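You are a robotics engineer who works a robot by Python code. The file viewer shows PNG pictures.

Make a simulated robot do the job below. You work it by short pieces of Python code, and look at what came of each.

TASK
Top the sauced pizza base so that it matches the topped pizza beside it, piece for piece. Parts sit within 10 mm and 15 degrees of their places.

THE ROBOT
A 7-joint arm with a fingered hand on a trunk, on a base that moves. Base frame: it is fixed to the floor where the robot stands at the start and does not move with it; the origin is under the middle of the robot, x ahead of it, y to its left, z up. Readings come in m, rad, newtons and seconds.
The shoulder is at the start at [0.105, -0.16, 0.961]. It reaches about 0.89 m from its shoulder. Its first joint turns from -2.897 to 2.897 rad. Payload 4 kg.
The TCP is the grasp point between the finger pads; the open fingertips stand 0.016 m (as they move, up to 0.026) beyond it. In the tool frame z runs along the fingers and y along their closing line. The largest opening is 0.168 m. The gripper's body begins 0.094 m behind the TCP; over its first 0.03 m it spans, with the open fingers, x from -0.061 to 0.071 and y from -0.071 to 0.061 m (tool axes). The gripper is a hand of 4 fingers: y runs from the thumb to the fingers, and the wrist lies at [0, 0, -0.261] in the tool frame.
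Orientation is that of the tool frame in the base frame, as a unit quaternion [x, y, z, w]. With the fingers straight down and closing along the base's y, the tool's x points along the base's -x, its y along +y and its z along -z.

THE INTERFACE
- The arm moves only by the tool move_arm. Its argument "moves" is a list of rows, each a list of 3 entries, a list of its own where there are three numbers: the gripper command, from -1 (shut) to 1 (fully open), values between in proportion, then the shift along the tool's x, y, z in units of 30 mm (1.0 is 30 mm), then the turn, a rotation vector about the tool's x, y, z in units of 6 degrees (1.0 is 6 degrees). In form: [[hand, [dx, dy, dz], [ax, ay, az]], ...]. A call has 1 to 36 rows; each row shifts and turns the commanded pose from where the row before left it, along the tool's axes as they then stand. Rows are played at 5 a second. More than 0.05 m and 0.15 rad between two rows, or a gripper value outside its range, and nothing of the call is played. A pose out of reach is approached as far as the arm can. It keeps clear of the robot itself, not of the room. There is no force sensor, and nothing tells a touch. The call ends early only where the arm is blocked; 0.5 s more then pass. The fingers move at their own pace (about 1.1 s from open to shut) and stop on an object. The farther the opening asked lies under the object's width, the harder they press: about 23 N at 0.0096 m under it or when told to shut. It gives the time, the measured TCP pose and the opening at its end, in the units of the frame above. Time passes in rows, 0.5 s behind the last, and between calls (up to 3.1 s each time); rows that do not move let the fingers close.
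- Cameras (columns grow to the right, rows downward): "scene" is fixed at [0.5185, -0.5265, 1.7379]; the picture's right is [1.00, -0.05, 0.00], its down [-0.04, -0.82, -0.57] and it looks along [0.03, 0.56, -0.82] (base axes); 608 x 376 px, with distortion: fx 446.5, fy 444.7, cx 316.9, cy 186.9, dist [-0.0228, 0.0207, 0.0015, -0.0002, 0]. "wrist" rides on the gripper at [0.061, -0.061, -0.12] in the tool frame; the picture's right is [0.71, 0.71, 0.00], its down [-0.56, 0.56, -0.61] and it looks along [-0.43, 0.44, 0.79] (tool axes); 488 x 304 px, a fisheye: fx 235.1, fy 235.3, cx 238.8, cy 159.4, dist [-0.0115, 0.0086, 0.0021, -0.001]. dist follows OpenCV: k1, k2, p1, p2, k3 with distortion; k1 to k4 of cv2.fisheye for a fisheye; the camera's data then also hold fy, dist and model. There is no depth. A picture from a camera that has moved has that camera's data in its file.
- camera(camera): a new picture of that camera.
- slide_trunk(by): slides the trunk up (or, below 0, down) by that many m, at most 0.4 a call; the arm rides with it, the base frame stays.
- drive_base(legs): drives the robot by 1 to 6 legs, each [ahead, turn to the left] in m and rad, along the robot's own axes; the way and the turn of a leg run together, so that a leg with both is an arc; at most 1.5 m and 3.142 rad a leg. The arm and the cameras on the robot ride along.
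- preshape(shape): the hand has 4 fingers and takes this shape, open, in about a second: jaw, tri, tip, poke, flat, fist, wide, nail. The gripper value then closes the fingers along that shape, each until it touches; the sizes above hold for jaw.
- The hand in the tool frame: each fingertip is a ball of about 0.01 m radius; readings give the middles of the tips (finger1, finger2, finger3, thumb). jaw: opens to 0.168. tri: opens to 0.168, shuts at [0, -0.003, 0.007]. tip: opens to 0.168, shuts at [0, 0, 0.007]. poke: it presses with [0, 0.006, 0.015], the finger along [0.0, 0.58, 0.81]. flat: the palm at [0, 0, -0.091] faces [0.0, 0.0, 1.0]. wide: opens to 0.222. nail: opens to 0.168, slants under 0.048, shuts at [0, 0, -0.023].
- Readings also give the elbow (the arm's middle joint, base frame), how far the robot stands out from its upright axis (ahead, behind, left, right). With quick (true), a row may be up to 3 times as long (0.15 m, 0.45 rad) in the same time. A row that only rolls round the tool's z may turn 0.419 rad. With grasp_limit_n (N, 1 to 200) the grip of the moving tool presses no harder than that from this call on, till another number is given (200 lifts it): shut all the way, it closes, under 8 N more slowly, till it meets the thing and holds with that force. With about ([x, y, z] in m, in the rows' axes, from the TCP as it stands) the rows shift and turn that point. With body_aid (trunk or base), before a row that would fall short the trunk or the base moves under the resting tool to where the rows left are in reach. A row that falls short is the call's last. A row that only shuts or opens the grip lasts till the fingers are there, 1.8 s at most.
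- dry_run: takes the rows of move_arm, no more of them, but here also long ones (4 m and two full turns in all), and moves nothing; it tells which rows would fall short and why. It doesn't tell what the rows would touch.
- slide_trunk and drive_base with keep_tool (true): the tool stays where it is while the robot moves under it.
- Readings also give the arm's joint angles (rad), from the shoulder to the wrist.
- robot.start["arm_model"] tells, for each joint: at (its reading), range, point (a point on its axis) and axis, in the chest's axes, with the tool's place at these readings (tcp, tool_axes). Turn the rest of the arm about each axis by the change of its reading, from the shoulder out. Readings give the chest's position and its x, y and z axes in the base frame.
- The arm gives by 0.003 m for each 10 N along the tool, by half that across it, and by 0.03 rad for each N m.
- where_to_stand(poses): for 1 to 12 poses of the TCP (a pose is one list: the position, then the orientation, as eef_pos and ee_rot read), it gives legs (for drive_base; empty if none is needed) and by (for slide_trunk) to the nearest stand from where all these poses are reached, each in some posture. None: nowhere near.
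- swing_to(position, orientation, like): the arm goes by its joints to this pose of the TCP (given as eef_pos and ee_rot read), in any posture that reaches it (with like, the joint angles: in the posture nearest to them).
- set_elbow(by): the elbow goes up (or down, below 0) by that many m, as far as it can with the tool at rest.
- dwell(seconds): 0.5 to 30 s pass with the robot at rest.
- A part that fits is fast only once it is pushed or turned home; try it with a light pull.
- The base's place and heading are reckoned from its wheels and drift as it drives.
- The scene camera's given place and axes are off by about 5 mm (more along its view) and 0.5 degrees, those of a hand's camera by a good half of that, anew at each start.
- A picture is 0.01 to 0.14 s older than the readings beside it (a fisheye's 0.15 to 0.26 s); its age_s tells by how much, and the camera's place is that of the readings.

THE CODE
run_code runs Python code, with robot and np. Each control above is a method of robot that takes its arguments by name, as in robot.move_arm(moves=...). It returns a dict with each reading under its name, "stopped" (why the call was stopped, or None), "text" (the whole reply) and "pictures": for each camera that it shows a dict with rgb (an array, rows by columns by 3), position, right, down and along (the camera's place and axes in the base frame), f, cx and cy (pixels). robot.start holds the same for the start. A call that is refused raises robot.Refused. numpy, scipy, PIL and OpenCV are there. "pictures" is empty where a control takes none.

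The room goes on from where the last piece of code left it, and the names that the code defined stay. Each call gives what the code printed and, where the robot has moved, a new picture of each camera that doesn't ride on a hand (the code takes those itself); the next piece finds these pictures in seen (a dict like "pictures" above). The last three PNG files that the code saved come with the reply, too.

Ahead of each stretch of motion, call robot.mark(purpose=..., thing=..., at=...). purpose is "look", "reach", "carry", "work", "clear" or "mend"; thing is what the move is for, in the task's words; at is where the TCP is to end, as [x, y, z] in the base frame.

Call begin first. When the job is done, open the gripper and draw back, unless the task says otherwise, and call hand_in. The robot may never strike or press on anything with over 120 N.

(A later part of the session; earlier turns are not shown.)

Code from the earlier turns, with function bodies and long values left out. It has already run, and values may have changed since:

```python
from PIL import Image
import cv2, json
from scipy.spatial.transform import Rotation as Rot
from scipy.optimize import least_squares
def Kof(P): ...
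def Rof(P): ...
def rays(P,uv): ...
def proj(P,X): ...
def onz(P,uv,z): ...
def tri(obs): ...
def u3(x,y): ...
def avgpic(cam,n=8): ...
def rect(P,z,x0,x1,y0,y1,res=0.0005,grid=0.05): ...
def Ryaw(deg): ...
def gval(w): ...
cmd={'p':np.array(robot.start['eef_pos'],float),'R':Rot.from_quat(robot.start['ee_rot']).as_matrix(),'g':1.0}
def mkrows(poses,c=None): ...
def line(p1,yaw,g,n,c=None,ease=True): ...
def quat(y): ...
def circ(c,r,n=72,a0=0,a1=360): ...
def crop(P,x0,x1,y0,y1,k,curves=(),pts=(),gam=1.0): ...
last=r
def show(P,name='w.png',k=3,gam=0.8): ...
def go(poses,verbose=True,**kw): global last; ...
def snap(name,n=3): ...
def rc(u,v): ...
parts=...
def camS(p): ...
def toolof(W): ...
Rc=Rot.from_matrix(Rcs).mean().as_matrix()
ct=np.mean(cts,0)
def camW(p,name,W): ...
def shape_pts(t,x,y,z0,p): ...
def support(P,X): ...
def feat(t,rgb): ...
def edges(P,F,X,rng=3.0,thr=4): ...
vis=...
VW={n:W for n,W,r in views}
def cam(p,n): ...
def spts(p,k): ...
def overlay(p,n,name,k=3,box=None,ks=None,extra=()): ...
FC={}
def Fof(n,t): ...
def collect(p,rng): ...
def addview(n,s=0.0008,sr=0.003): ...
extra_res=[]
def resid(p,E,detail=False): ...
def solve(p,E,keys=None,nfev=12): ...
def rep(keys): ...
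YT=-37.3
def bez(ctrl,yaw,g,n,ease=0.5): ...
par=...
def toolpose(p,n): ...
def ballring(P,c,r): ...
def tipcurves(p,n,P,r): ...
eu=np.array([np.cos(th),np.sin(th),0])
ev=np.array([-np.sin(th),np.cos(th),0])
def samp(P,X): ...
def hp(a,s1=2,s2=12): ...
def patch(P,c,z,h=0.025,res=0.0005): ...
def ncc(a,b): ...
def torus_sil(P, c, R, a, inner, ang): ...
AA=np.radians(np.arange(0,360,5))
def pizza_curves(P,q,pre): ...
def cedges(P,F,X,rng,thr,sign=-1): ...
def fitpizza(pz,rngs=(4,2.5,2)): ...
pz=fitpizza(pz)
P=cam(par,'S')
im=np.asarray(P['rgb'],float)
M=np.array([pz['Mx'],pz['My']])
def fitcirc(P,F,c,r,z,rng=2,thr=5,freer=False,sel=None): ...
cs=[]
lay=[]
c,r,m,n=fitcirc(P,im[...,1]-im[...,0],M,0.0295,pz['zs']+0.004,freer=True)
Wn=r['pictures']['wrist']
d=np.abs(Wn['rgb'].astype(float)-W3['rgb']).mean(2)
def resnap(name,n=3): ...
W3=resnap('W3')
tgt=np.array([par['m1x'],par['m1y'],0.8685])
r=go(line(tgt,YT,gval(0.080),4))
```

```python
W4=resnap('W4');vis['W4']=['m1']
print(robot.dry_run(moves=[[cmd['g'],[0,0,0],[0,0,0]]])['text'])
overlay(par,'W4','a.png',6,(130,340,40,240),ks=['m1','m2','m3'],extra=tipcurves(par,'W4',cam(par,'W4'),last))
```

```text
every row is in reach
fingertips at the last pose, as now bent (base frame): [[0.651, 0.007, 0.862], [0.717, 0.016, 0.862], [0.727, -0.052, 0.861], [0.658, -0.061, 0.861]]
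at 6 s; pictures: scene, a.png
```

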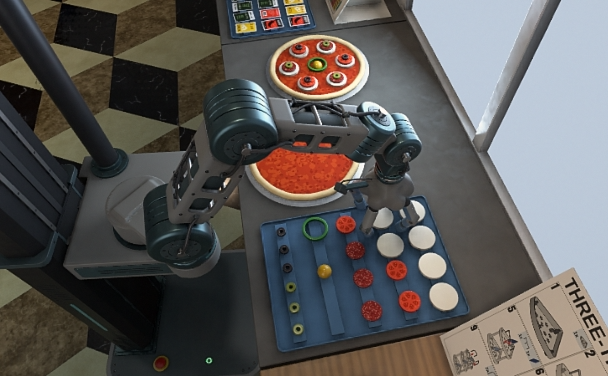

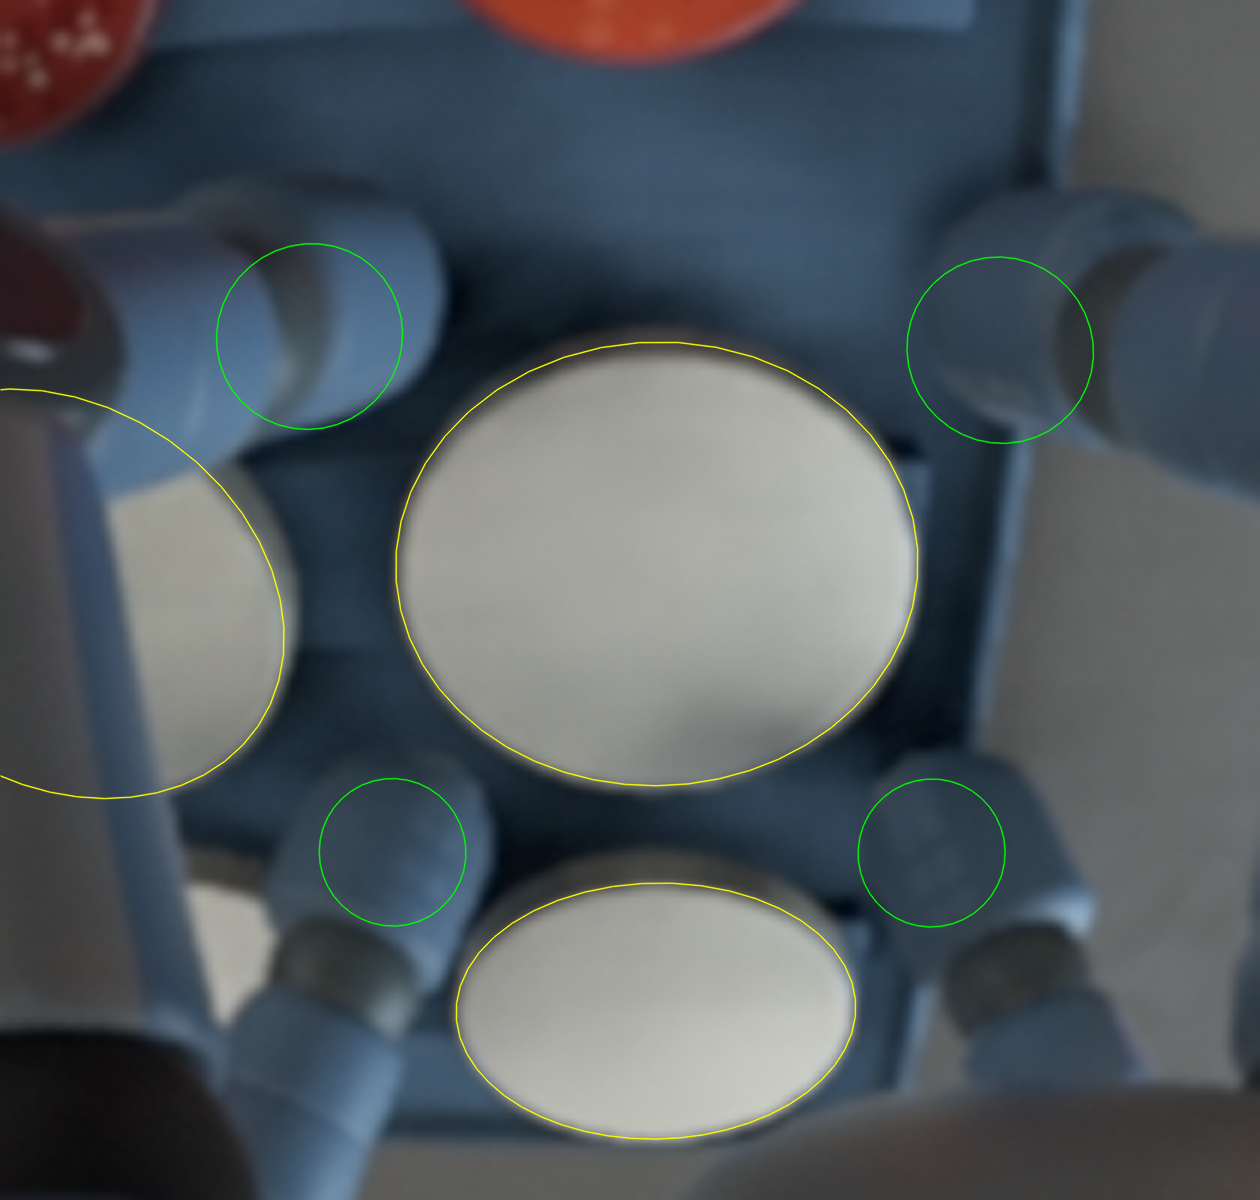

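```python
S4=avgpic('scene',4)
print(W4['position'],toolof(W4))
vis['W4']=['m1','m3','s2','s3','t3']
for rng in (4,2.5):
    E=collect(par,rng);par,sd=solve(par,E)
    D=resid(par,E,True);print(rng,{n:round(float(np.median(np.abs(np.concatenate([d for (m,k),d in D.items() if m==n])))),3) for n in vis})
rep([k for k in par if k[-1] not in 'xy' or k in('ry','hy')]);rep(['m1x','m1y','m3x','m3y','g3x','g3y'])
Sx=camS(par);Sx['rgb']=S4['rgb']
Image.fromarray(crop(Sx,340,430,180,250,14,tipcurves(par,'W4',Sx,last),gam=0.7)).save('b.png')
show(W4,gam=0.6)
o=np.array([par['m1x'],par['m1y'],par['zr']]);tiles=[]
for n in ('S','W2','W3','W4'):
    P=cam(par,n);U,V=np.meshgrid(np.arange(-0.13,0.13,0.0002),np.arange(0.065,0.005,-0.0002))
    im=np.clip(255*(np.clip(samp(P,o+U[...,None]*eu+V[...,None]*ev),0,255)/255)**0.7*1.2,0,255).astype(np.uint8).copy()
    for v in (0.02,0.03,0.04,0.05): 
        y=int((0.065-v)/0.0002)
        for x in (0,420,840,1260): cv2.line(im,(x,y),(x+30,y),(255,255,0),1);cv2.putText(im,'%d'%(v*1000),(x,y-2),0,0.4,(255,255,0))
    tiles.append(im);d=P['position']-o;print(n,d@eu,d@ev,d[2])
Image.fromarray(np.vstack(tiles)).save('a.png')
```

```text
noise 1.0807659659835473
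[ 0.603  -0.0348  0.9947] (array([ 0.6885, -0.0215,  0.8735]), array([[-0.7954,  0.6061, -0.0004],
       [ 0.606 ,  0.7954,  0.0118],
       [ 0.0075,  0.0092, -0.9999]]))
4 {'S': 0.103, 'W0': 0.114, 'W1': 0.11, 'W2': 0.111, 'W3': 0.165, 'W4': 0.167}
2.5 {'S': 0.103, 'W0': 0.119, 'W1': 0.114, 'W2': 0.11, 'W3': 0.182, 'W4': 0.15}
zr 854.9±2.2, rm 29.5±0.2, hm 5.5±0.5, rt 21.5±0.2, ht 4.7±0.4, rs 20.6±0.1, hs 2.5±0.3, rk 9.9±0.1, hk 2.7±0.6, rg 10.0±0.2, hg 3.9±0.8, rr 29.5±0.2, hr 8.3±1.4, ry 14.7±0.2, hy 14.3±1.5, S0 -2.0±3.3, S1 0.6±2.9, S2 1.1±3.0, S3 -5.1±3.2, S4 4.6±3.0, S5 -9.8±3.2, C0 -0.9±1.6, C1 -0.7±1.6, C2 0.1±1.9, C3 -1.1±2.0, C4 3.6±1.9, C5 -2.1±3.0, bS -6.0±46.4, bW 62.5±50.7, W0_0 -1.7±0.9, W0_1 -0.3±1.0, W0_2 0.8±0.7, W0_3 1.7±2.3, W0_4 -2.1±2.1, W0_5 0.2±1.7, W1_0 1.0±0.7, W1_1 0.0±0.7, W1_2 -0.2±0.6, W1_3 -0.9±2.1, W1_4 0.4±1.9, W1_5 -1.4±1.5, W2_0 -0.9±0.5, W2_1 0.4±0.5, W2_2 -0.8±0.5, W2_3 0.5±2.1, W2_4 5.2±2.0, W2_5 0.7±1.5, W3_0 1.1±0.5, W3_1 -0.3±0.5, W3_2 -0.3±0.5, W3_3 2.4±1.9, W3_4 -0.3±2.2, W3_5 0.3±1.6, W4_0 -0.8±0.5, W4_1 -0.1±0.5, W4_2 0.5±0.5, W4_3 -1.9±2.0, W4_4 -1.4±2.2, W4_5 1.7±1.7
m1x 688.4±1.7, m1y -21.8±1.7, m3x 763.8±1.7, m3y -11.6±1.8, g3x 491.7±1.5, g3y -264.0±1.5
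S -0.23761366900116002 -0.47666899188292117 0.884064282650041
W2 -0.22866914517944317 -0.10823781921554619 0.27582913498081585
W3 -0.0862657215869031 -0.005225145379277157 0.17172872506191494
W4 -0.08716895329448862 -0.002527652305888836 0.14007604504286042
at 6 s; pictures: b.png, w.png, a.png
```

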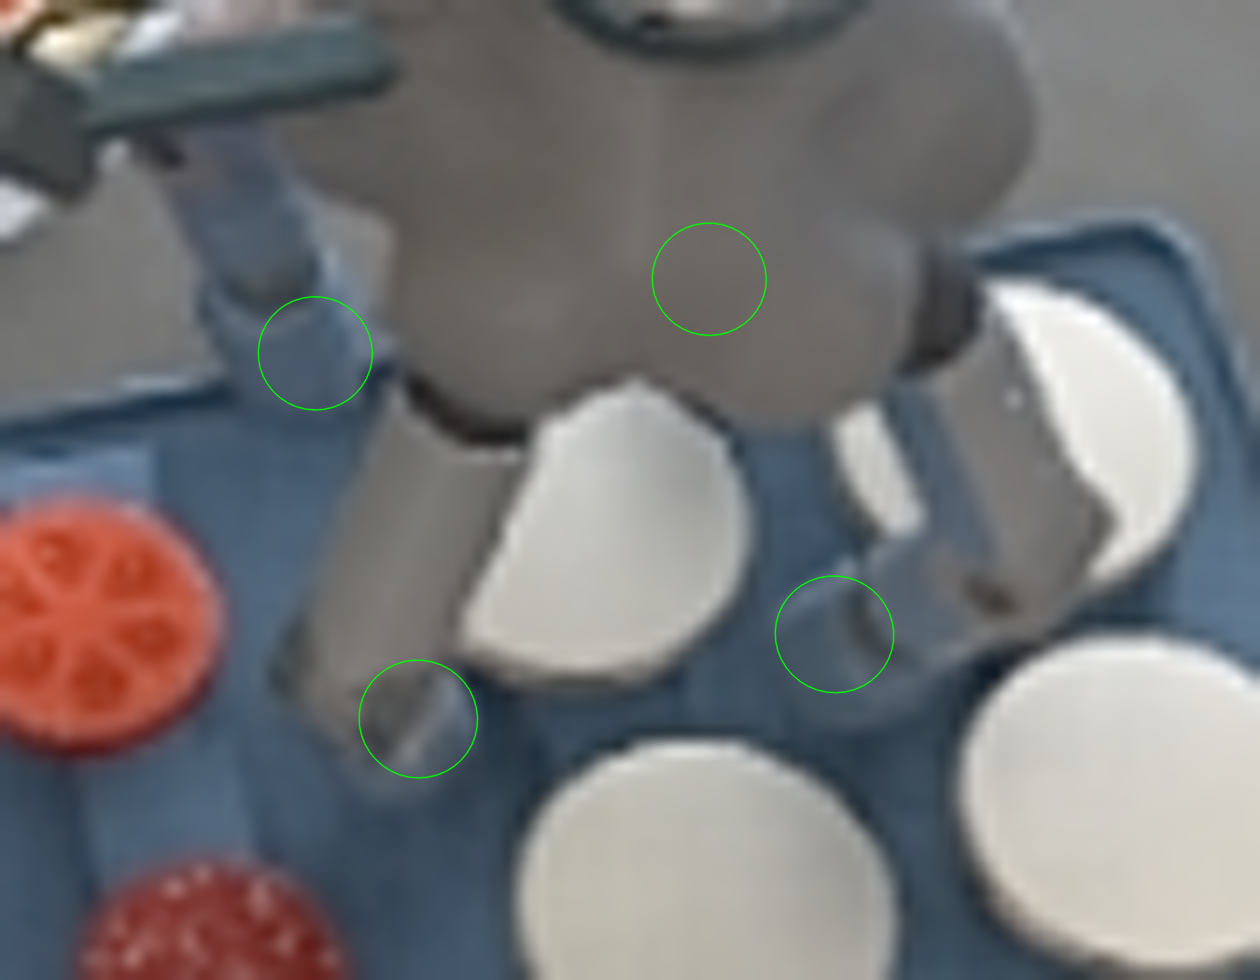

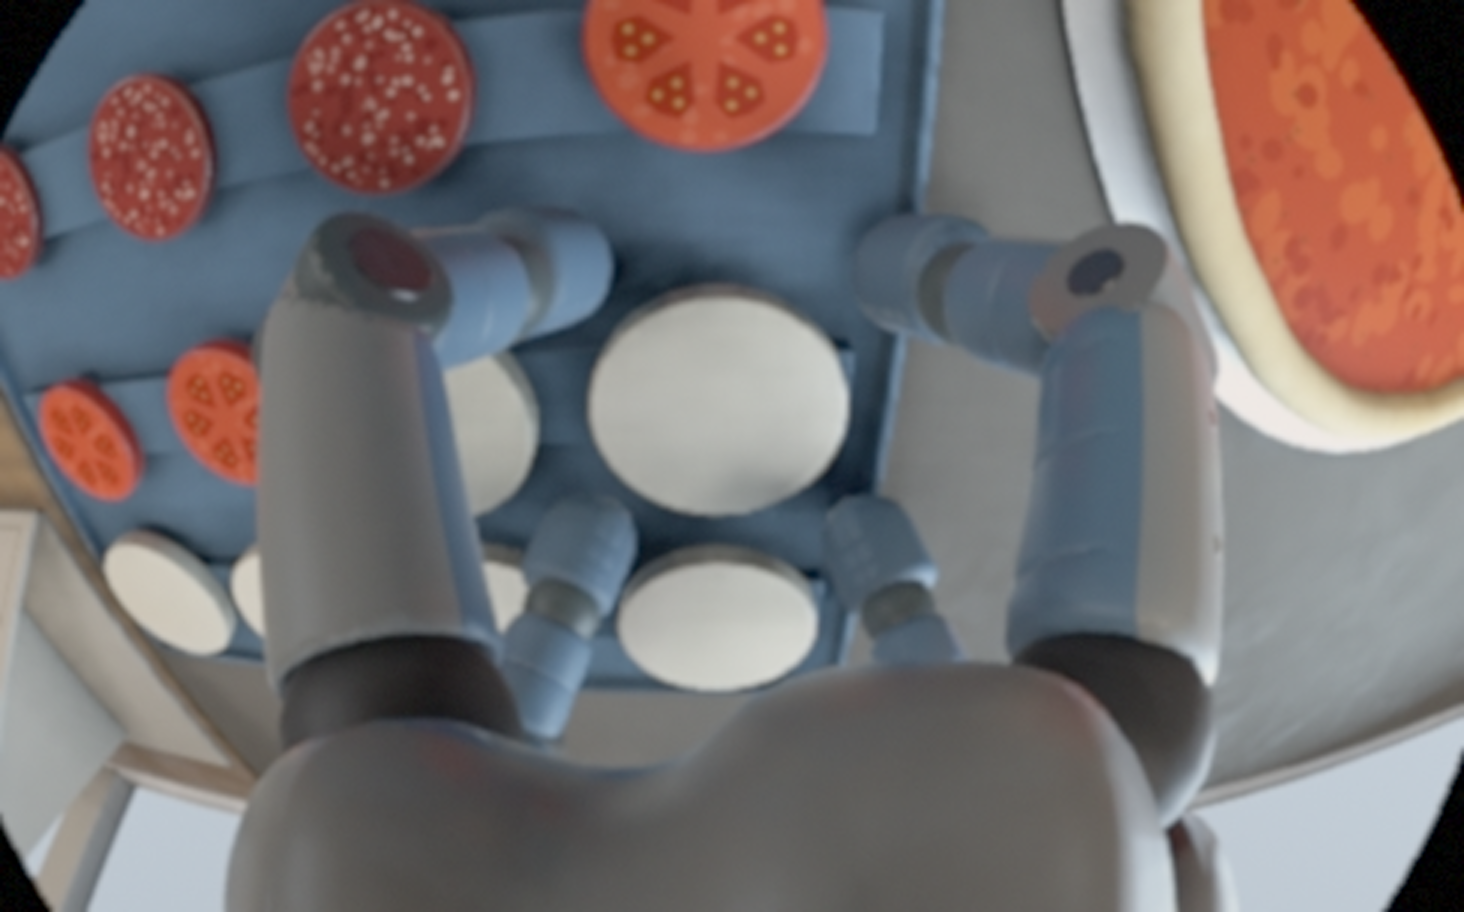

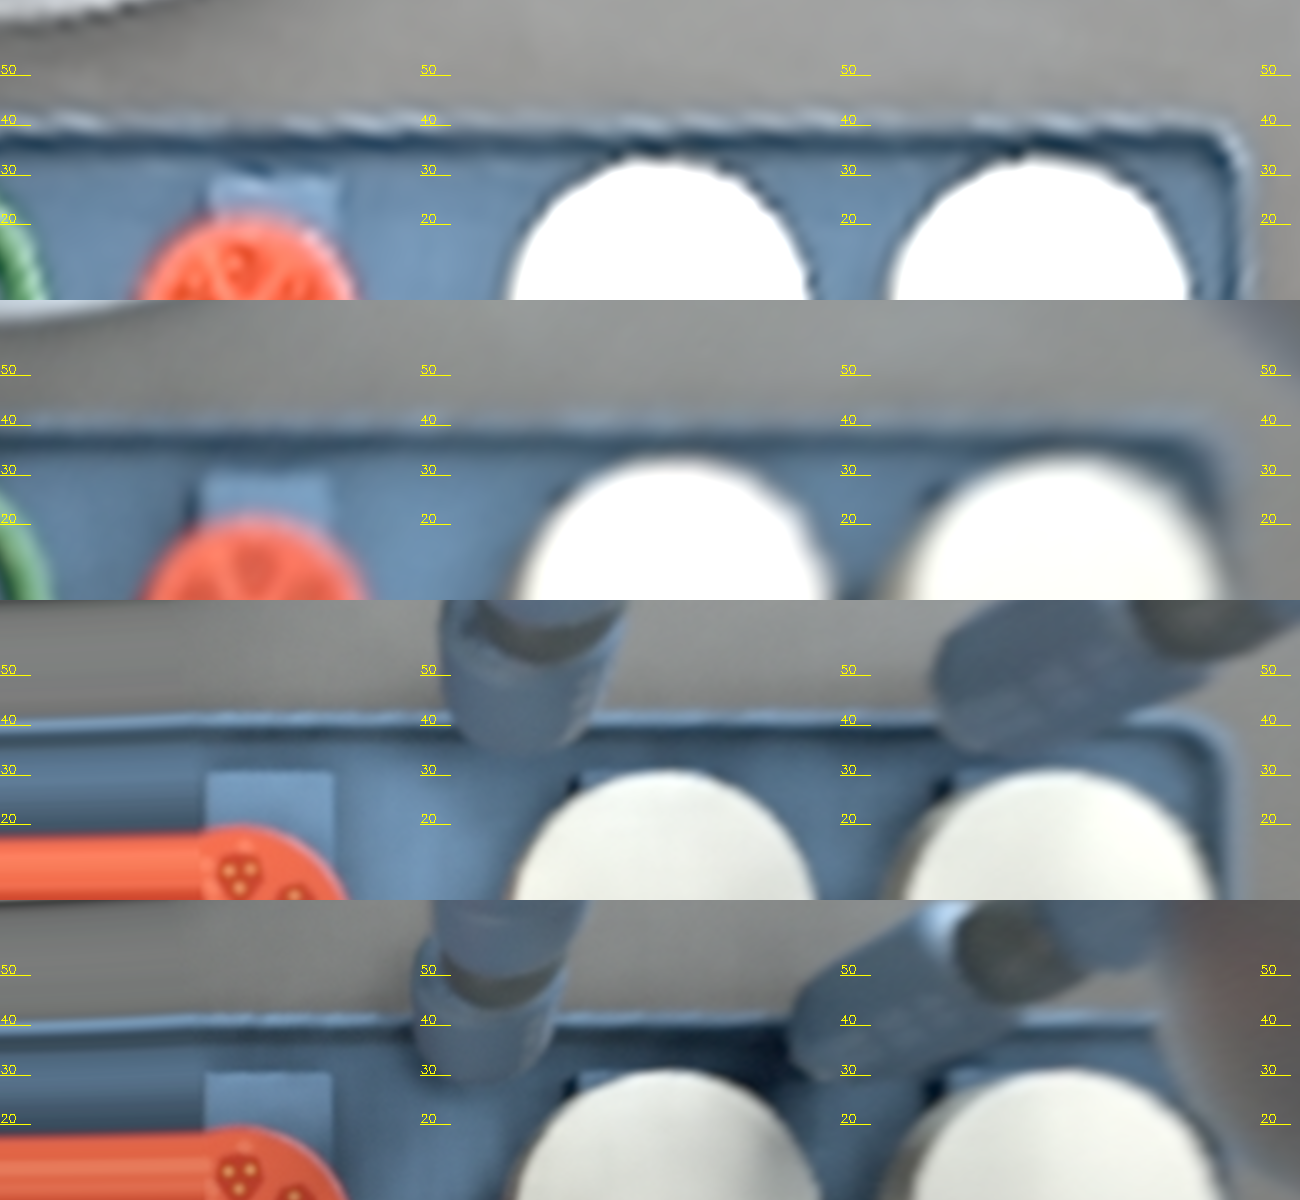

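```python
tgt=np.array([0.6880,-0.0220,0.8735])
robot.mark(purpose='reach',thing='mozzarella slice',at=tgt.round(4).tolist())
r=go([(tgt,Ryaw(YT),gval(0.074)),(tgt,Ryaw(YT),-1.0)],grasp_limit_n=8)
```

```text
t 7.2 stop None pos [0.6893, -0.021, 0.874] err mm [1.3 1.  0.5] rot err [0.     0.     0.0018] open 0.0618
   tips [[0.0359, 0.0, 0.0046], [0.0006, 0.0351, 0.0055], [-0.0361, 0.0006, 0.0049], [0.0001, -0.0383, 0.005]] 
   q [0.738, -0.967, 0.454, 1.691, -0.002, 0.998, -0.695] chest z 1.0402
at 7 s; pictures: scene
```

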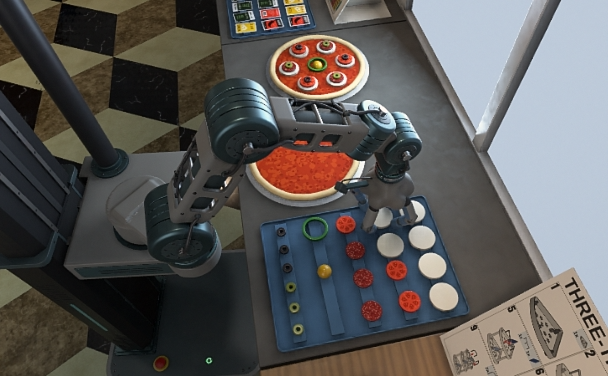

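```python
W5=resnap('W5');print(toolof(W5))
print(robot.dry_run(moves=[[cmd['g'],[0,0,0],[0,0,0]]])['text'])
overlay(par,'W5','a.png',6,(130,340,40,240),ks=['m1','m2','m3'],extra=tipcurves(par,'W5',cam(par,'W5'),last))
```

```text
(array([ 0.6888, -0.021 ,  0.8726]), array([[-0.7957,  0.6056, -0.0045],
       [ 0.6056,  0.7957, -0.0002],
       [ 0.0035, -0.0028, -1.    ]]))
every row is in reach
fingertips at the last pose, as now bent (base frame): [[0.66, 0.0, 0.868], [0.71, 0.006, 0.868], [0.717, -0.044, 0.868], [0.666, -0.052, 0.868]]
at 7 s; pictures: scene, a.png
```

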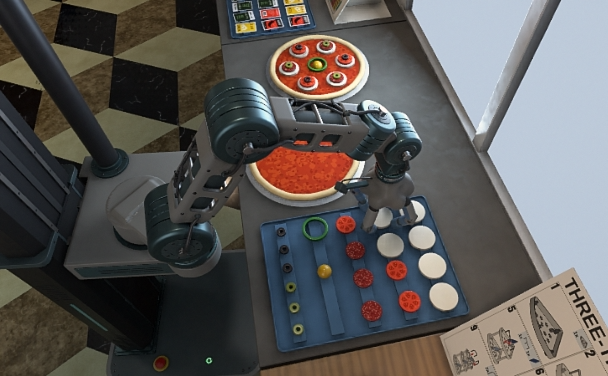

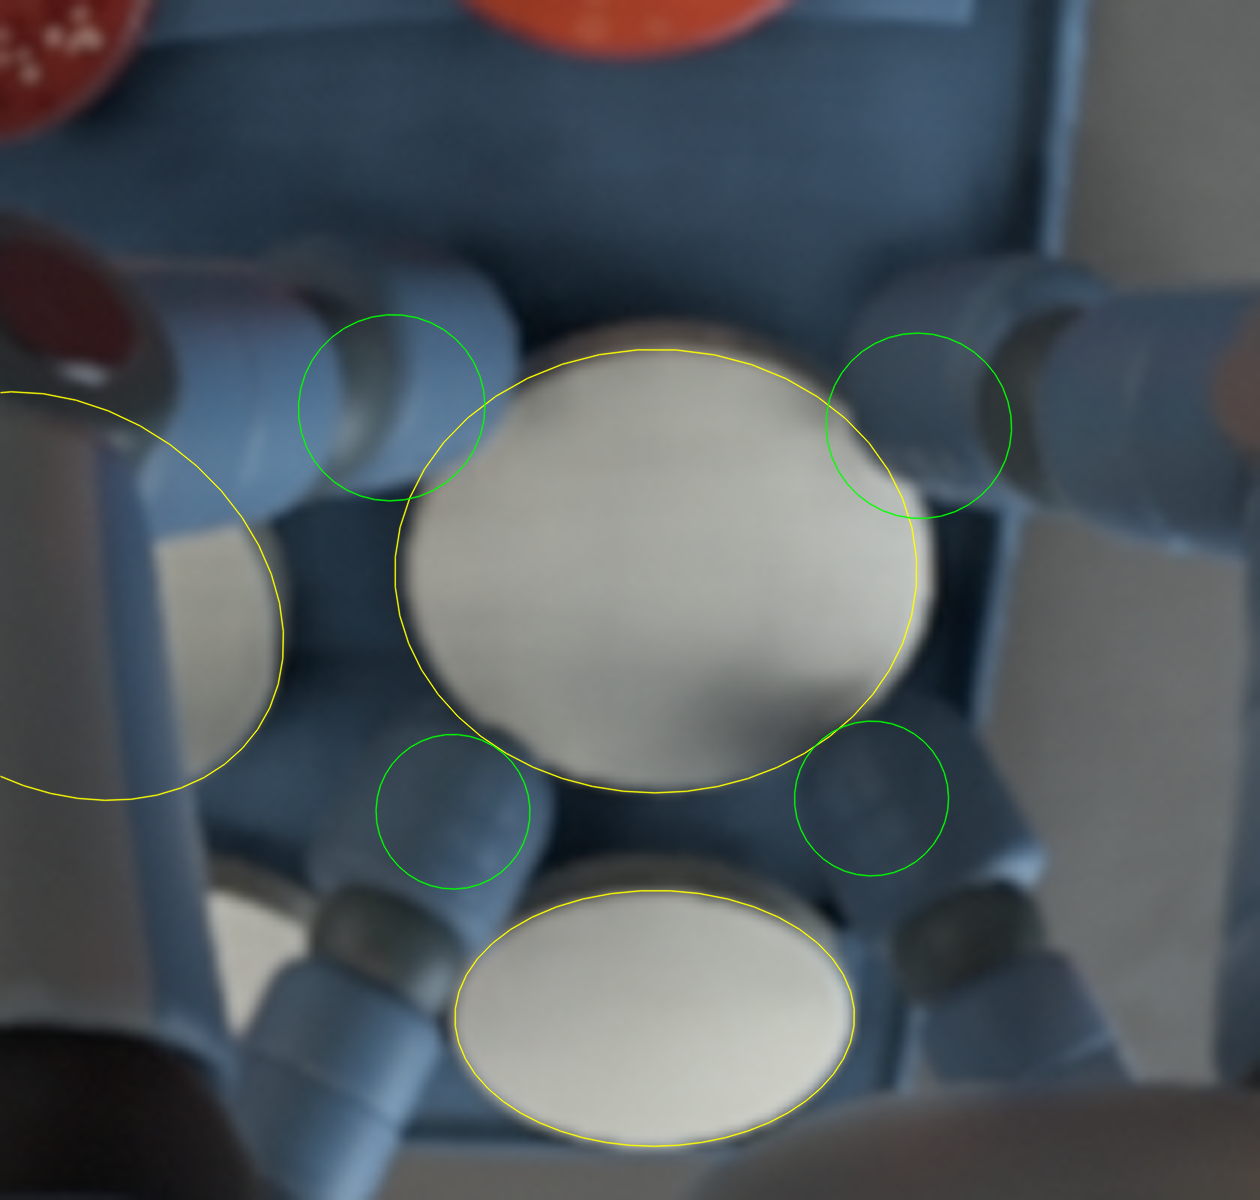

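```python
B=np.array([pz['Bx'],pz['By']])
def slot(i): a=np.radians(7.8+60*i);return B+0.0832*np.array([np.cos(a),np.sin(a)])
robot.mark(purpose='carry',thing='mozzarella slice',at=[*slot(0).round(4).tolist(),0.88])
r=go(line(cmd['p']+[0,0,0.014],YT,-1.0,2))
```

```text
t 8.0 stop None pos [0.6884, -0.021, 0.8878] err mm [0.4 1.  0.3] rot err [-0.0006 -0.0019  0.0018] open 0.0615
   tips [[0.0359, 0.0, 0.0046], [-0.0005, 0.0343, 0.0043], [-0.0361, 0.0006, 0.0049], [0.0001, -0.0383, 0.005]] 
   q [0.733, -0.96, 0.428, 1.679, 0.0, 1.037, -0.695] chest z 1.0402
at 8 s; pictures: scene
```

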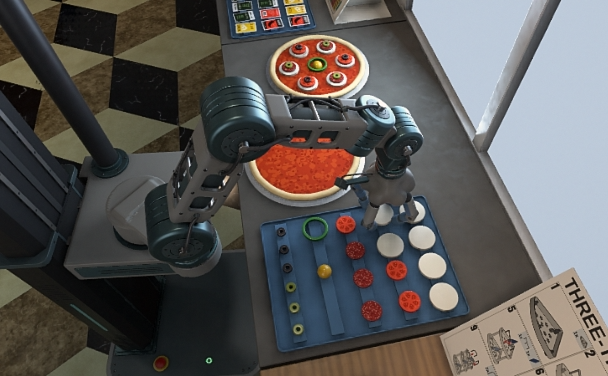

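```python
W6=resnap('W6')
def toolcam(W,p=None):
    p=p or par
    P=dict(W);R=Rot.from_rotvec([p['C3'],p['C4'],p['C5']]).as_matrix()@Rc
    P['position']=ct+[p['C0'],p['C1'],p['C2']];P['right'],P['down'],P['along']=R.T;return P
def inhand(W,t,c0=(0,0,0.011),r=None,save=None,tilt=False):
    P=toolcam(W);F=feat(t,W['rgb']).astype(float);r=r or par['r'+t];x=np.array([*c0,0,0.])
    def X(x):
        q=np.c_[r*np.cos(AA),r*np.sin(AA),0*AA]
        return x[:3]+(q@Rot.from_rotvec([x[3],x[4],0]).as_matrix().T if tilt else q)
    for rng in (8,4,2):
        e=cedges(P,F,X(x),rng,4)
        a=np.degrees(AA[e[:,0].astype(int)]);e=e[np.abs((a%90)-45)<=25]
        f=lambda x:np.r_[((proj(P,X(x))[e[:,0].astype(int)]-e[:,1:3])*e[:,3:]).sum(1),x[3:]*3]
        s=least_squares(f,x,loss='cauchy',f_scale=0.5,x_scale=0.002);x=s.x
    if save: Image.fromarray(crop(P,150,330,60,220,6,[(X(x),(255,255,0))],gam=0.8)).save(save)
    return x,np.median(np.abs(s.fun)),len(e)
print(inhand(W4,'m',tilt=True));print(inhand(W5,'m',tilt=True));print(inhand(W6,'m',save='a.png',tilt=True))
```

```text
(array([-0.0007,  0.0002,  0.0135,  0.0171,  0.0022]), np.float64(0.038541601057846944), 43)
(array([0.0013, 0.0001, 0.0118, 0.019 , 0.0027]), np.float64(0.057126950781817475), 43)
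(array([0.0011, 0.0002, 0.0122, 0.0229, 0.0088]), np.float64(0.17255460980366416), 43)
at 8 s; pictures: a.png
```

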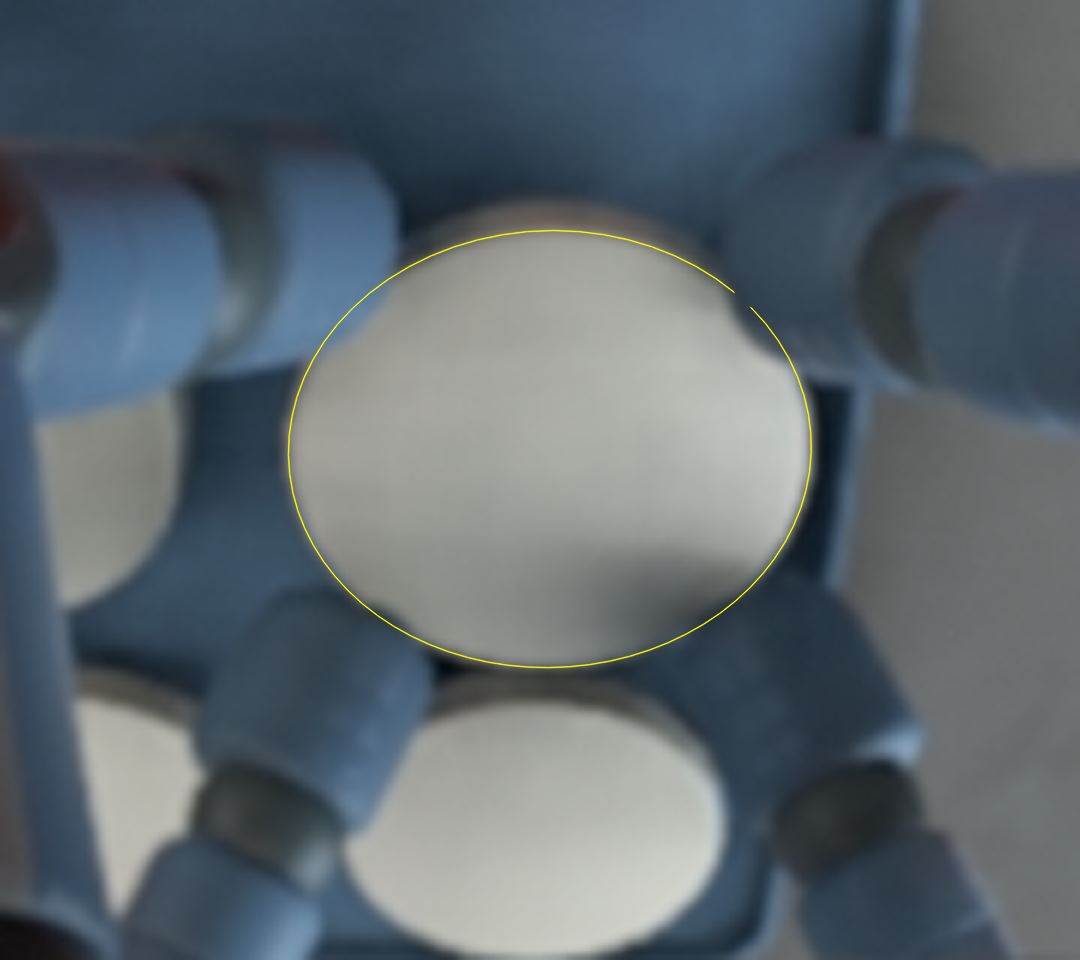

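```python
# the held slice ties the wrist camera to the fingertips
held=[]
def addheld(W,t,r,zt=0.009,sz=0.003):
    x,_,_=inhand(W,t,tilt=True);P=toolcam(W);uv=proj(P,x[:3]);rng=np.linalg.norm(x[:3]-P['position'])
    T=np.array(r['fingertips']);c=np.array([(T[0,0]+T[2,0])/2,(T[1,1]+T[3,1])/2,zt])
    held.append((W,uv,rng/par['r'+t],t,c,sz))
def held_res(p,C):
    o=[]
    for W,uv,k,t,c,sz in held:
        P=toolcam(W,p);X=P['position']+rays(P,uv)[0]*k*p['r'+t];o.append((X-c)/[0.0009,0.0009,sz])
    r=np.concatenate(o);return np.sign(r)*np.sqrt(np.expm1(np.minimum(r*r,30)))
addheld(W6,'m',last);extra_res[:]=[held_res]
vis['W5']=['m3','s2','t3'];vis['W6']=['m3','s2','t3','s1']
for rng in (4,2.5):
    E=collect(par,rng);par,sd=solve(par,E)
rep([k for k in par if (k[-1] not in 'xy' or k in('ry','hy')) and k[0]!='W']);rep(['m1x','m1y','m3x','m3y','g3x','g3y'])
print(inhand(W6,'m',tilt=True))
pz=fitpizza(pz,(3,2));B=np.array([pz['Bx'],pz['By']])
p0=cmd['p'].copy();p1=np.array([*slot(0),0.897])
r=go(bez([p0,p0+[0,0.01,0.05],p1+[0,-0.01,0.04],p1],-37.2,-1.0,8))
```

```text
zr 856.6±1.7, rm 29.4±0.1, hm 5.9±0.4, rt 21.4±0.1, ht 5.5±0.3, rs 20.5±0.1, hs 3.0±0.3, rk 9.9±0.1, hk 2.9±0.6, rg 10.0±0.1, hg 4.1±0.8, rr 29.5±0.2, hr 8.7±1.4, ry 14.7±0.2, hy 14.7±1.5, S0 -2.3±3.1, S1 -0.7±2.7, S2 -0.1±2.8, S3 -4.3±3.2, S4 4.0±2.9, S5 -10.1±2.7, C0 -1.9±0.9, C1 -2.4±0.8, C2 -0.8±1.6, C3 -2.4±1.7, C4 3.1±1.7, C5 -2.2±2.6, bS -25.0±43.6, bW 39.4±47.7
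m1x 688.4±0.9, m1y -23.9±0.9, m3x 763.7±0.9, m3y -13.7±0.9, g3x 492.2±1.0, g3y -265.4±0.9
(array([ 0.0002, -0.0014,  0.0108,  0.0236,  0.0056]), np.float64(0.190712884563397), 43)
{'Bx': 0.5241, 'By': 0.1735, 'Mx': 0.5779, 'My': 0.4996, 'zc': 0.8594, 'zs': 0.8589, 'Rc': 0.131, 'ac': 0.0082, 'Rp': 0.152, 'zp': 0.845} 0.273 698
{'Bx': 0.5241, 'By': 0.1734, 'Mx': 0.5779, 'My': 0.4996, 'zc': 0.8595, 'zs': 0.8589, 'Rc': 0.131, 'ac': 0.0082, 'Rp': 0.152, 'zp': 0.845} 0.256 692
t 10.2 stop None pos [0.6088, 0.1853, 0.8976] err mm [2.3 0.6 0.6] rot err [-0.0025 -0.0013  0.0001] open 0.0619
   tips [[0.0359, 0.0, 0.0046], [-0.0005, 0.0343, 0.0043], [-0.0361, 0.0006, 0.0049], [0.0001, -0.0383, 0.005]] 
   q [0.415, -1.141, 0.339, 1.775, -0.002, 1.031, -0.195] chest z 1.0402
at 10 s; pictures: scene
```

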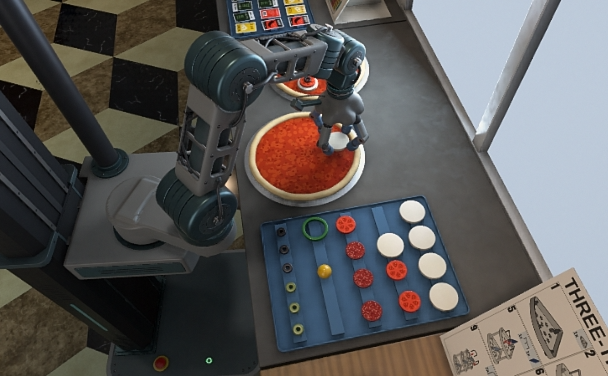

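```python
W7=resnap('W7');print(inhand(W7,'m',tilt=True))
P=cam(par,'W7');cs=[(X,(0,255,255)) for pre in 'BM' for X in pizza_curves(P,pz,pre)[:2]]
Image.fromarray(crop(P,0,488,0,304,3,cs,gam=0.8)).save('a.png')
print(B,slot(0))
def texalign(n,c,h=0.02):
    # where the sauce's pattern of the scene picture lies for this wrist view
    PS,PW=cam(par,'S'),cam(par,n)
    def f(d): return -ncc(patch(PS,c,pz['zs'],h),patch(PW,np.array(c)+d/1000,pz['zs'],h))
    from scipy.optimize import minimize
    g=[(f(np.array([a,b])),a,b) for a in (-4,-2,0,2,4) for b in (-4,-2,0,2,4)];_,a,b=min(g)
    s=minimize(f,[a,b],method='Nelder-Mead',options=dict(xatol=0.05,fatol=1e-4,initial_simplex=[[a,b],[a+1,b],[a,b+1]]));return s.x.round(1),round(-s.fun,2)
for c in [(0.53,0.175),(0.53,0.23),(0.54,0.12),(0.55,0.27),(0.55,0.085)]: print(c,texalign('W7',c,0.015))
```

```text
(array([-0.0002, -0.0011,  0.0114,  0.0219,  0.0161]), np.float64(0.020599073890331922), 39)
[0.5241 0.1734] [0.6065 0.1847]
(0.53, 0.175) (array([-1.3, -0.1]), np.float64(0.87))
(0.53, 0.23) (array([-1.4, -0.2]), np.float64(0.98))
(0.54, 0.12) (array([-1.2,  0.5]), np.float64(0.96))
(0.55, 0.27) (array([-1.7, -0.3]), np.float64(0.95))
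(0.55, 0.085) (array([-1.3,  1. ]), np.float64(0.97))
at 10 s; pictures: a.png
```

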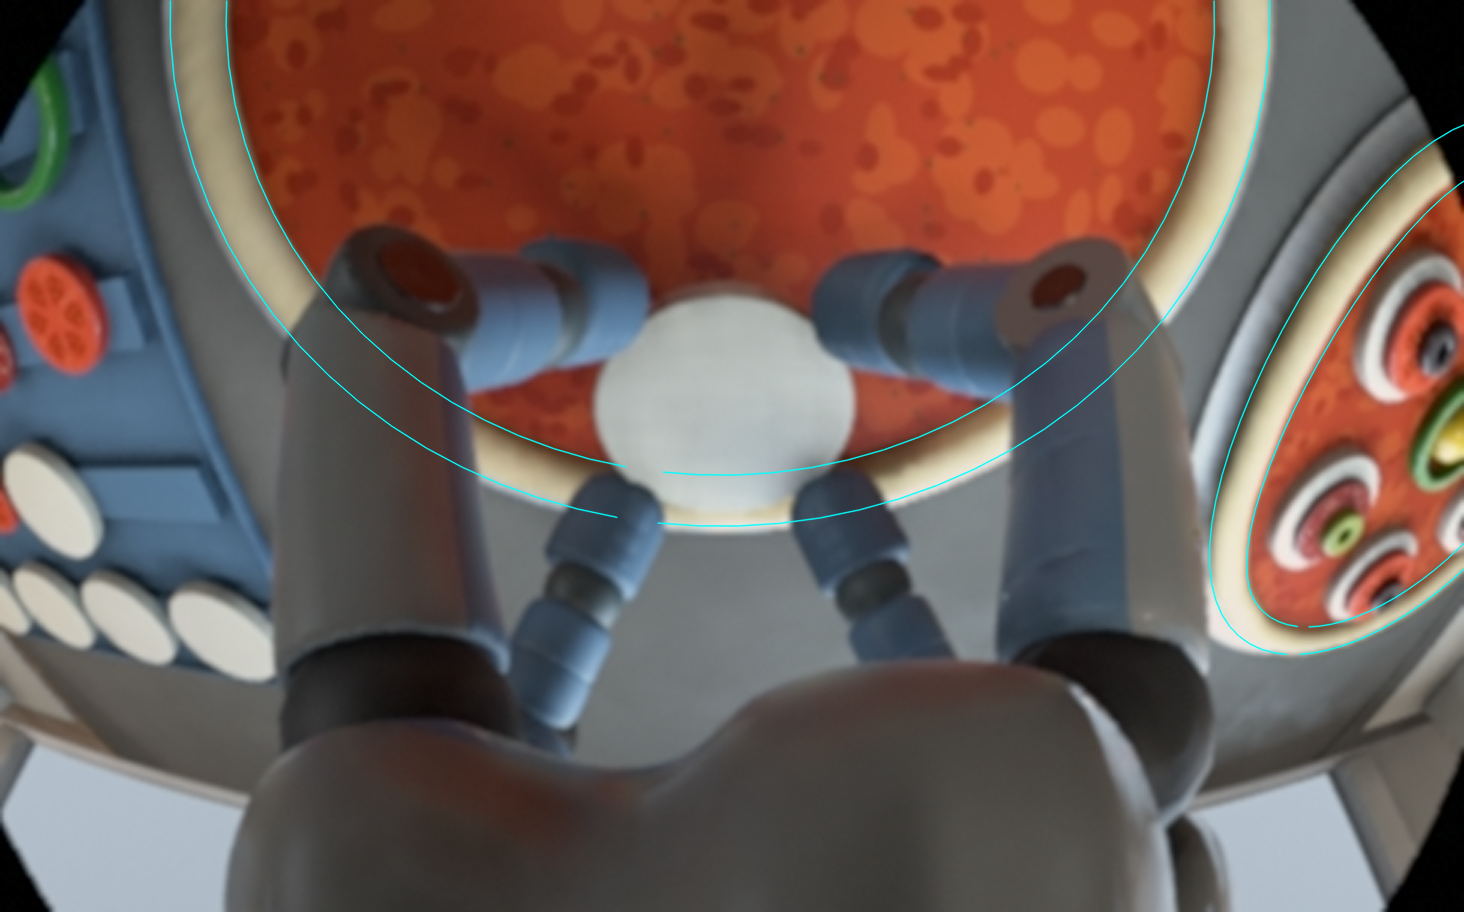

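```python
B=np.array([0.5233,0.1735])
cmd['p']=cmd['p']+[0.0011,0.0008,0.0005]
def over(xy,off,yaw,z): 
    o=Ryaw(yaw)@np.array([off[0],off[1],0]);return np.array([xy[0]-o[0],xy[1]-o[1],z])
tgt=over(slot(0),(0,-0.0014),-37.2,0.8765)
robot.mark(purpose='carry',thing='mozzarella slice',at=tgt.round(4).tolist())
r=go(line(tgt,-37.2,-1.0,3))
```

```text
t 11.1 stop None pos [0.6065, 0.1862, 0.8763] err mm [-0.1  0.3 -0.2] rot err [-0.0019  0.0006  0.0001] open 0.0619
   tips [[0.0359, 0.0, 0.0046], [-0.0005, 0.0343, 0.0043], [-0.0361, 0.0006, 0.0049], [0.0001, -0.0383, 0.005]] 
   q [0.421, -1.15, 0.372, 1.808, -0.002, 0.965, -0.192] chest z 1.0402
at 11 s; pictures: scene
```

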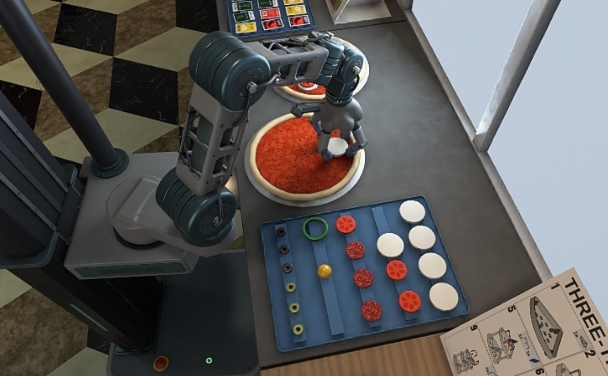

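```python
W8=resnap('W8');print(inhand(W8,'m',tilt=True))
robot.mark(purpose='clear',thing='mozzarella slice',at=(cmd['p']+[0,0,0.03]).round(4).tolist())
r=go([(cmd['p'],cmd['R'],gval(0.070))])
```

```text
(array([-0.0002, -0.0012,  0.0113,  0.0145,  0.0023]), np.float64(0.02018709808468902), 43)
t 12.4 stop None pos [0.6072, 0.1865, 0.8776] err mm [0.6 0.6 1.1] rot err [-0.0019  0.0006  0.0001] open 0.0693
   tips [[0.0441, -0.0003, 0.0055], [-0.0001, 0.0416, 0.006], [-0.0433, -0.0002, 0.006], [-0.0005, -0.0439, 0.0057]] 
   q [0.421, -1.15, 0.37, 1.806, -0.002, 0.967, -0.192] chest z 1.0402
at 12 s; pictures: scene
```

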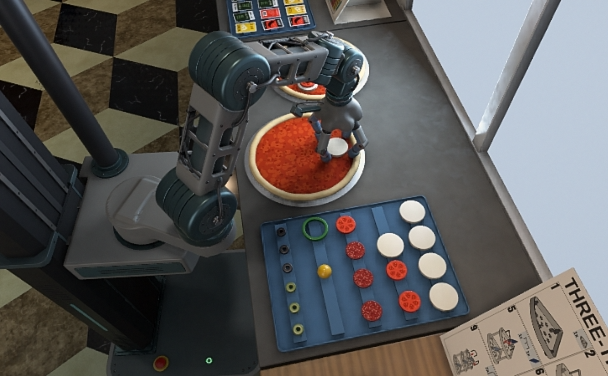

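```python
W9=resnap('W9');x=inhand(W9,'m',tilt=True,save='a.png');print(x)
tp,Rt=toolof(W9);print(tp,tp+Rt@x[0][:3],slot(0))
print(robot.dry_run(moves=[[cmd['g'],[0,0,0],[0,0,0]]])['text'])
```

```text
(array([ 0.0001, -0.0009,  0.0143,  0.0011, -0.002 ]), np.float64(0.02279571609110165), 43)
[0.6065 0.1873 0.8778] [0.6059 0.1867 0.8636] [0.6057 0.1848]
every row is in reach
fingertips at the last pose, as now bent (base frame): [[0.572, 0.212, 0.87], [0.633, 0.219, 0.87], [0.641, 0.159, 0.87], [0.58, 0.15, 0.87]]
at 12 s; pictures: scene, a.png
```

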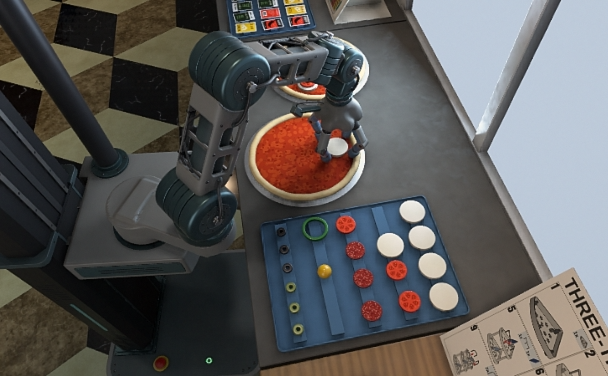

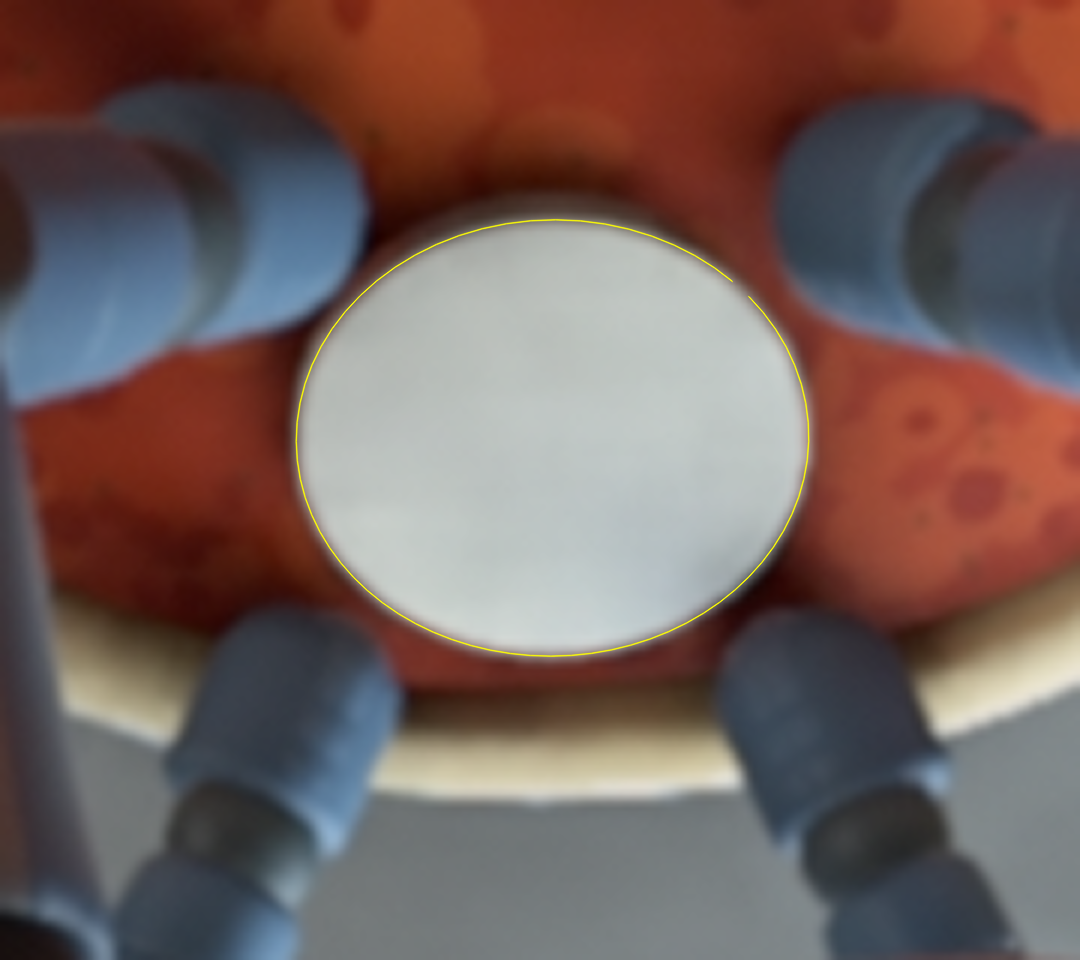

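```python
def arc(p1,yaw,g,zt,up=0.012,down=0.014,vmax=0.22,a0=0.45,a1=0.22,g_from=None):
    """up, over and down in one rounded path; turn and finger change happen in the air"""
    p0=cmd['p'].copy();p1=np.array(p1,float);d=p1[:2]-p0[:2];L=np.linalg.norm(d);e=d/L
    w=min(0.07,L/2);t=np.linspace(0,np.pi/2,60)
    za,zb=min(p0[2]+up,zt-0.002),min(p1[2]+down,zt-0.002)
    hs=np.r_[np.zeros(20),w*(1-np.cos(t)),L-w+w*np.sin(t),np.full(20,L)]
    zs=np.r_[np.linspace(p0[2],za,20),za+(zt-za)*np.sin(t),zb+(zt-zb)*np.cos(t),np.linspace(zb,p1[2],20)]
    s=np.r_[0,np.cumsum(np.hypot(np.diff(hs),np.diff(zs))+1e-9)];S=np.linspace(0,s[-1],800)
    v=np.minimum(vmax,np.minimum(np.sqrt(2*a0*S+0.015**2),np.sqrt(2*a1*(s[-1]-S)+0.012**2)))
    T=np.r_[0,np.cumsum(np.diff(S)/(0.5*(v[1:]+v[:-1])))]
    rv=Rot.from_matrix(cmd['R'].T@Ryaw(yaw)).as_rotvec()
    n=int(np.ceil(T[-1]/0.2))
    g0=cmd['g'] if g_from is None else g_from
    while True:
        Sk=np.interp(np.arange(1,n+1)/n*T[-1],T,S);h=np.interp(Sk,s,hs);z=np.interp(Sk,s,zs)
        ta,tb=np.interp([s[19],s[-20]],S,T)/T[-1]
        f=np.clip((np.arange(1,n+1)/n-ta)/(tb-ta),0,1);f=0.6*f+0.4*(3*f*f-2*f**3)
        if np.max(np.diff(np.r_[0,f]))*np.linalg.norm(rv)<0.145: break
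        n+=1
    return [(np.array([*(p0[:2]+e*h[i]),z[i]]),cmd['R']@Rot.from_rotvec(rv*f[i]).as_matrix(),g0+(g-g0)*f[i]) for i in range(n)]
names={'m':'mozzarella slice','t':'tomato slice','s':'salami slice','k':'black olive ring','g':'green olive ring','r':'green pepper ring','y':'yellow cherry tomato half'}
def pick(k,yaw,w,z,zt=0.918,dxy=(0,0),close=True,force=8,**kw):
    tgt=np.array([par[k+'x']+dxy[0],par[k+'y']+dxy[1],z])
    robot.mark(purpose='reach',thing=names[parts[k][0]],at=tgt.round(4).tolist())
    ps=arc(tgt,yaw,gval(w),zt,**kw)
    if close: ps+= [ps[-1],(ps[-1][0],ps[-1][1],-1.0)]
    print(k,'rows',len(ps));return go(ps,grasp_limit_n=force)
ps=arc([par['m2x'],par['m2y'],0.873],YT,gval(0.07),0.918)
print(np.array([[*p,g] for p,R,g in ps]))
r=pick('m2',YT,0.070,0.873)
```

```text
[[ 0.6066  0.1859  0.8871 -0.1667]
 [ 0.6113  0.1717  0.9068 -0.1667]
 [ 0.6232  0.1358  0.9171 -0.1667]
 [ 0.6361  0.097   0.918  -0.1667]
 [ 0.649   0.0581  0.918  -0.1667]
 [ 0.6619  0.0192  0.918  -0.1667]
 [ 0.6748 -0.0196  0.918  -0.1667]
 [ 0.6862 -0.0542  0.9157 -0.1667]
 [ 0.6949 -0.0802  0.9069 -0.1667]
 [ 0.6997 -0.0946  0.8926 -0.1667]
 [ 0.7    -0.0957  0.879  -0.1667]
 [ 0.7    -0.0957  0.873  -0.1667]]
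m2 rows 14
t 15.9 stop None pos [0.6996, -0.0949, 0.8716] err mm [-0.4  0.8 -1.4] rot err [-0.0006 -0.0019  0.0018] open 0.0569
   tips [[0.038, 0.0001, 0.0065], [0.0005, 0.0376, 0.0067], [-0.0384, 0.0, 0.0064], [-0.0001, -0.0375, 0.0076]] 
   q [0.799, -0.859, 0.49, 1.649, 0.0, 1.002, -0.862] chest z 1.0422
at 16 s; pictures: scene
```

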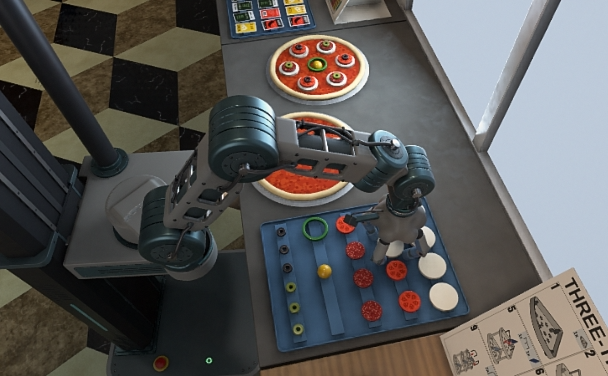

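```python
Wh=resnap('Wh');x=inhand(Wh,'m',tilt=True,save='a.png');print(x,toolof(Wh)[0])
```

```text
(array([0.0004, 0.0004, 0.0088, 0.0131, 0.0016]), np.float64(0.04814882857337344), 43) [ 0.7003 -0.0962  0.8721]
at 16 s; pictures: a.png
```

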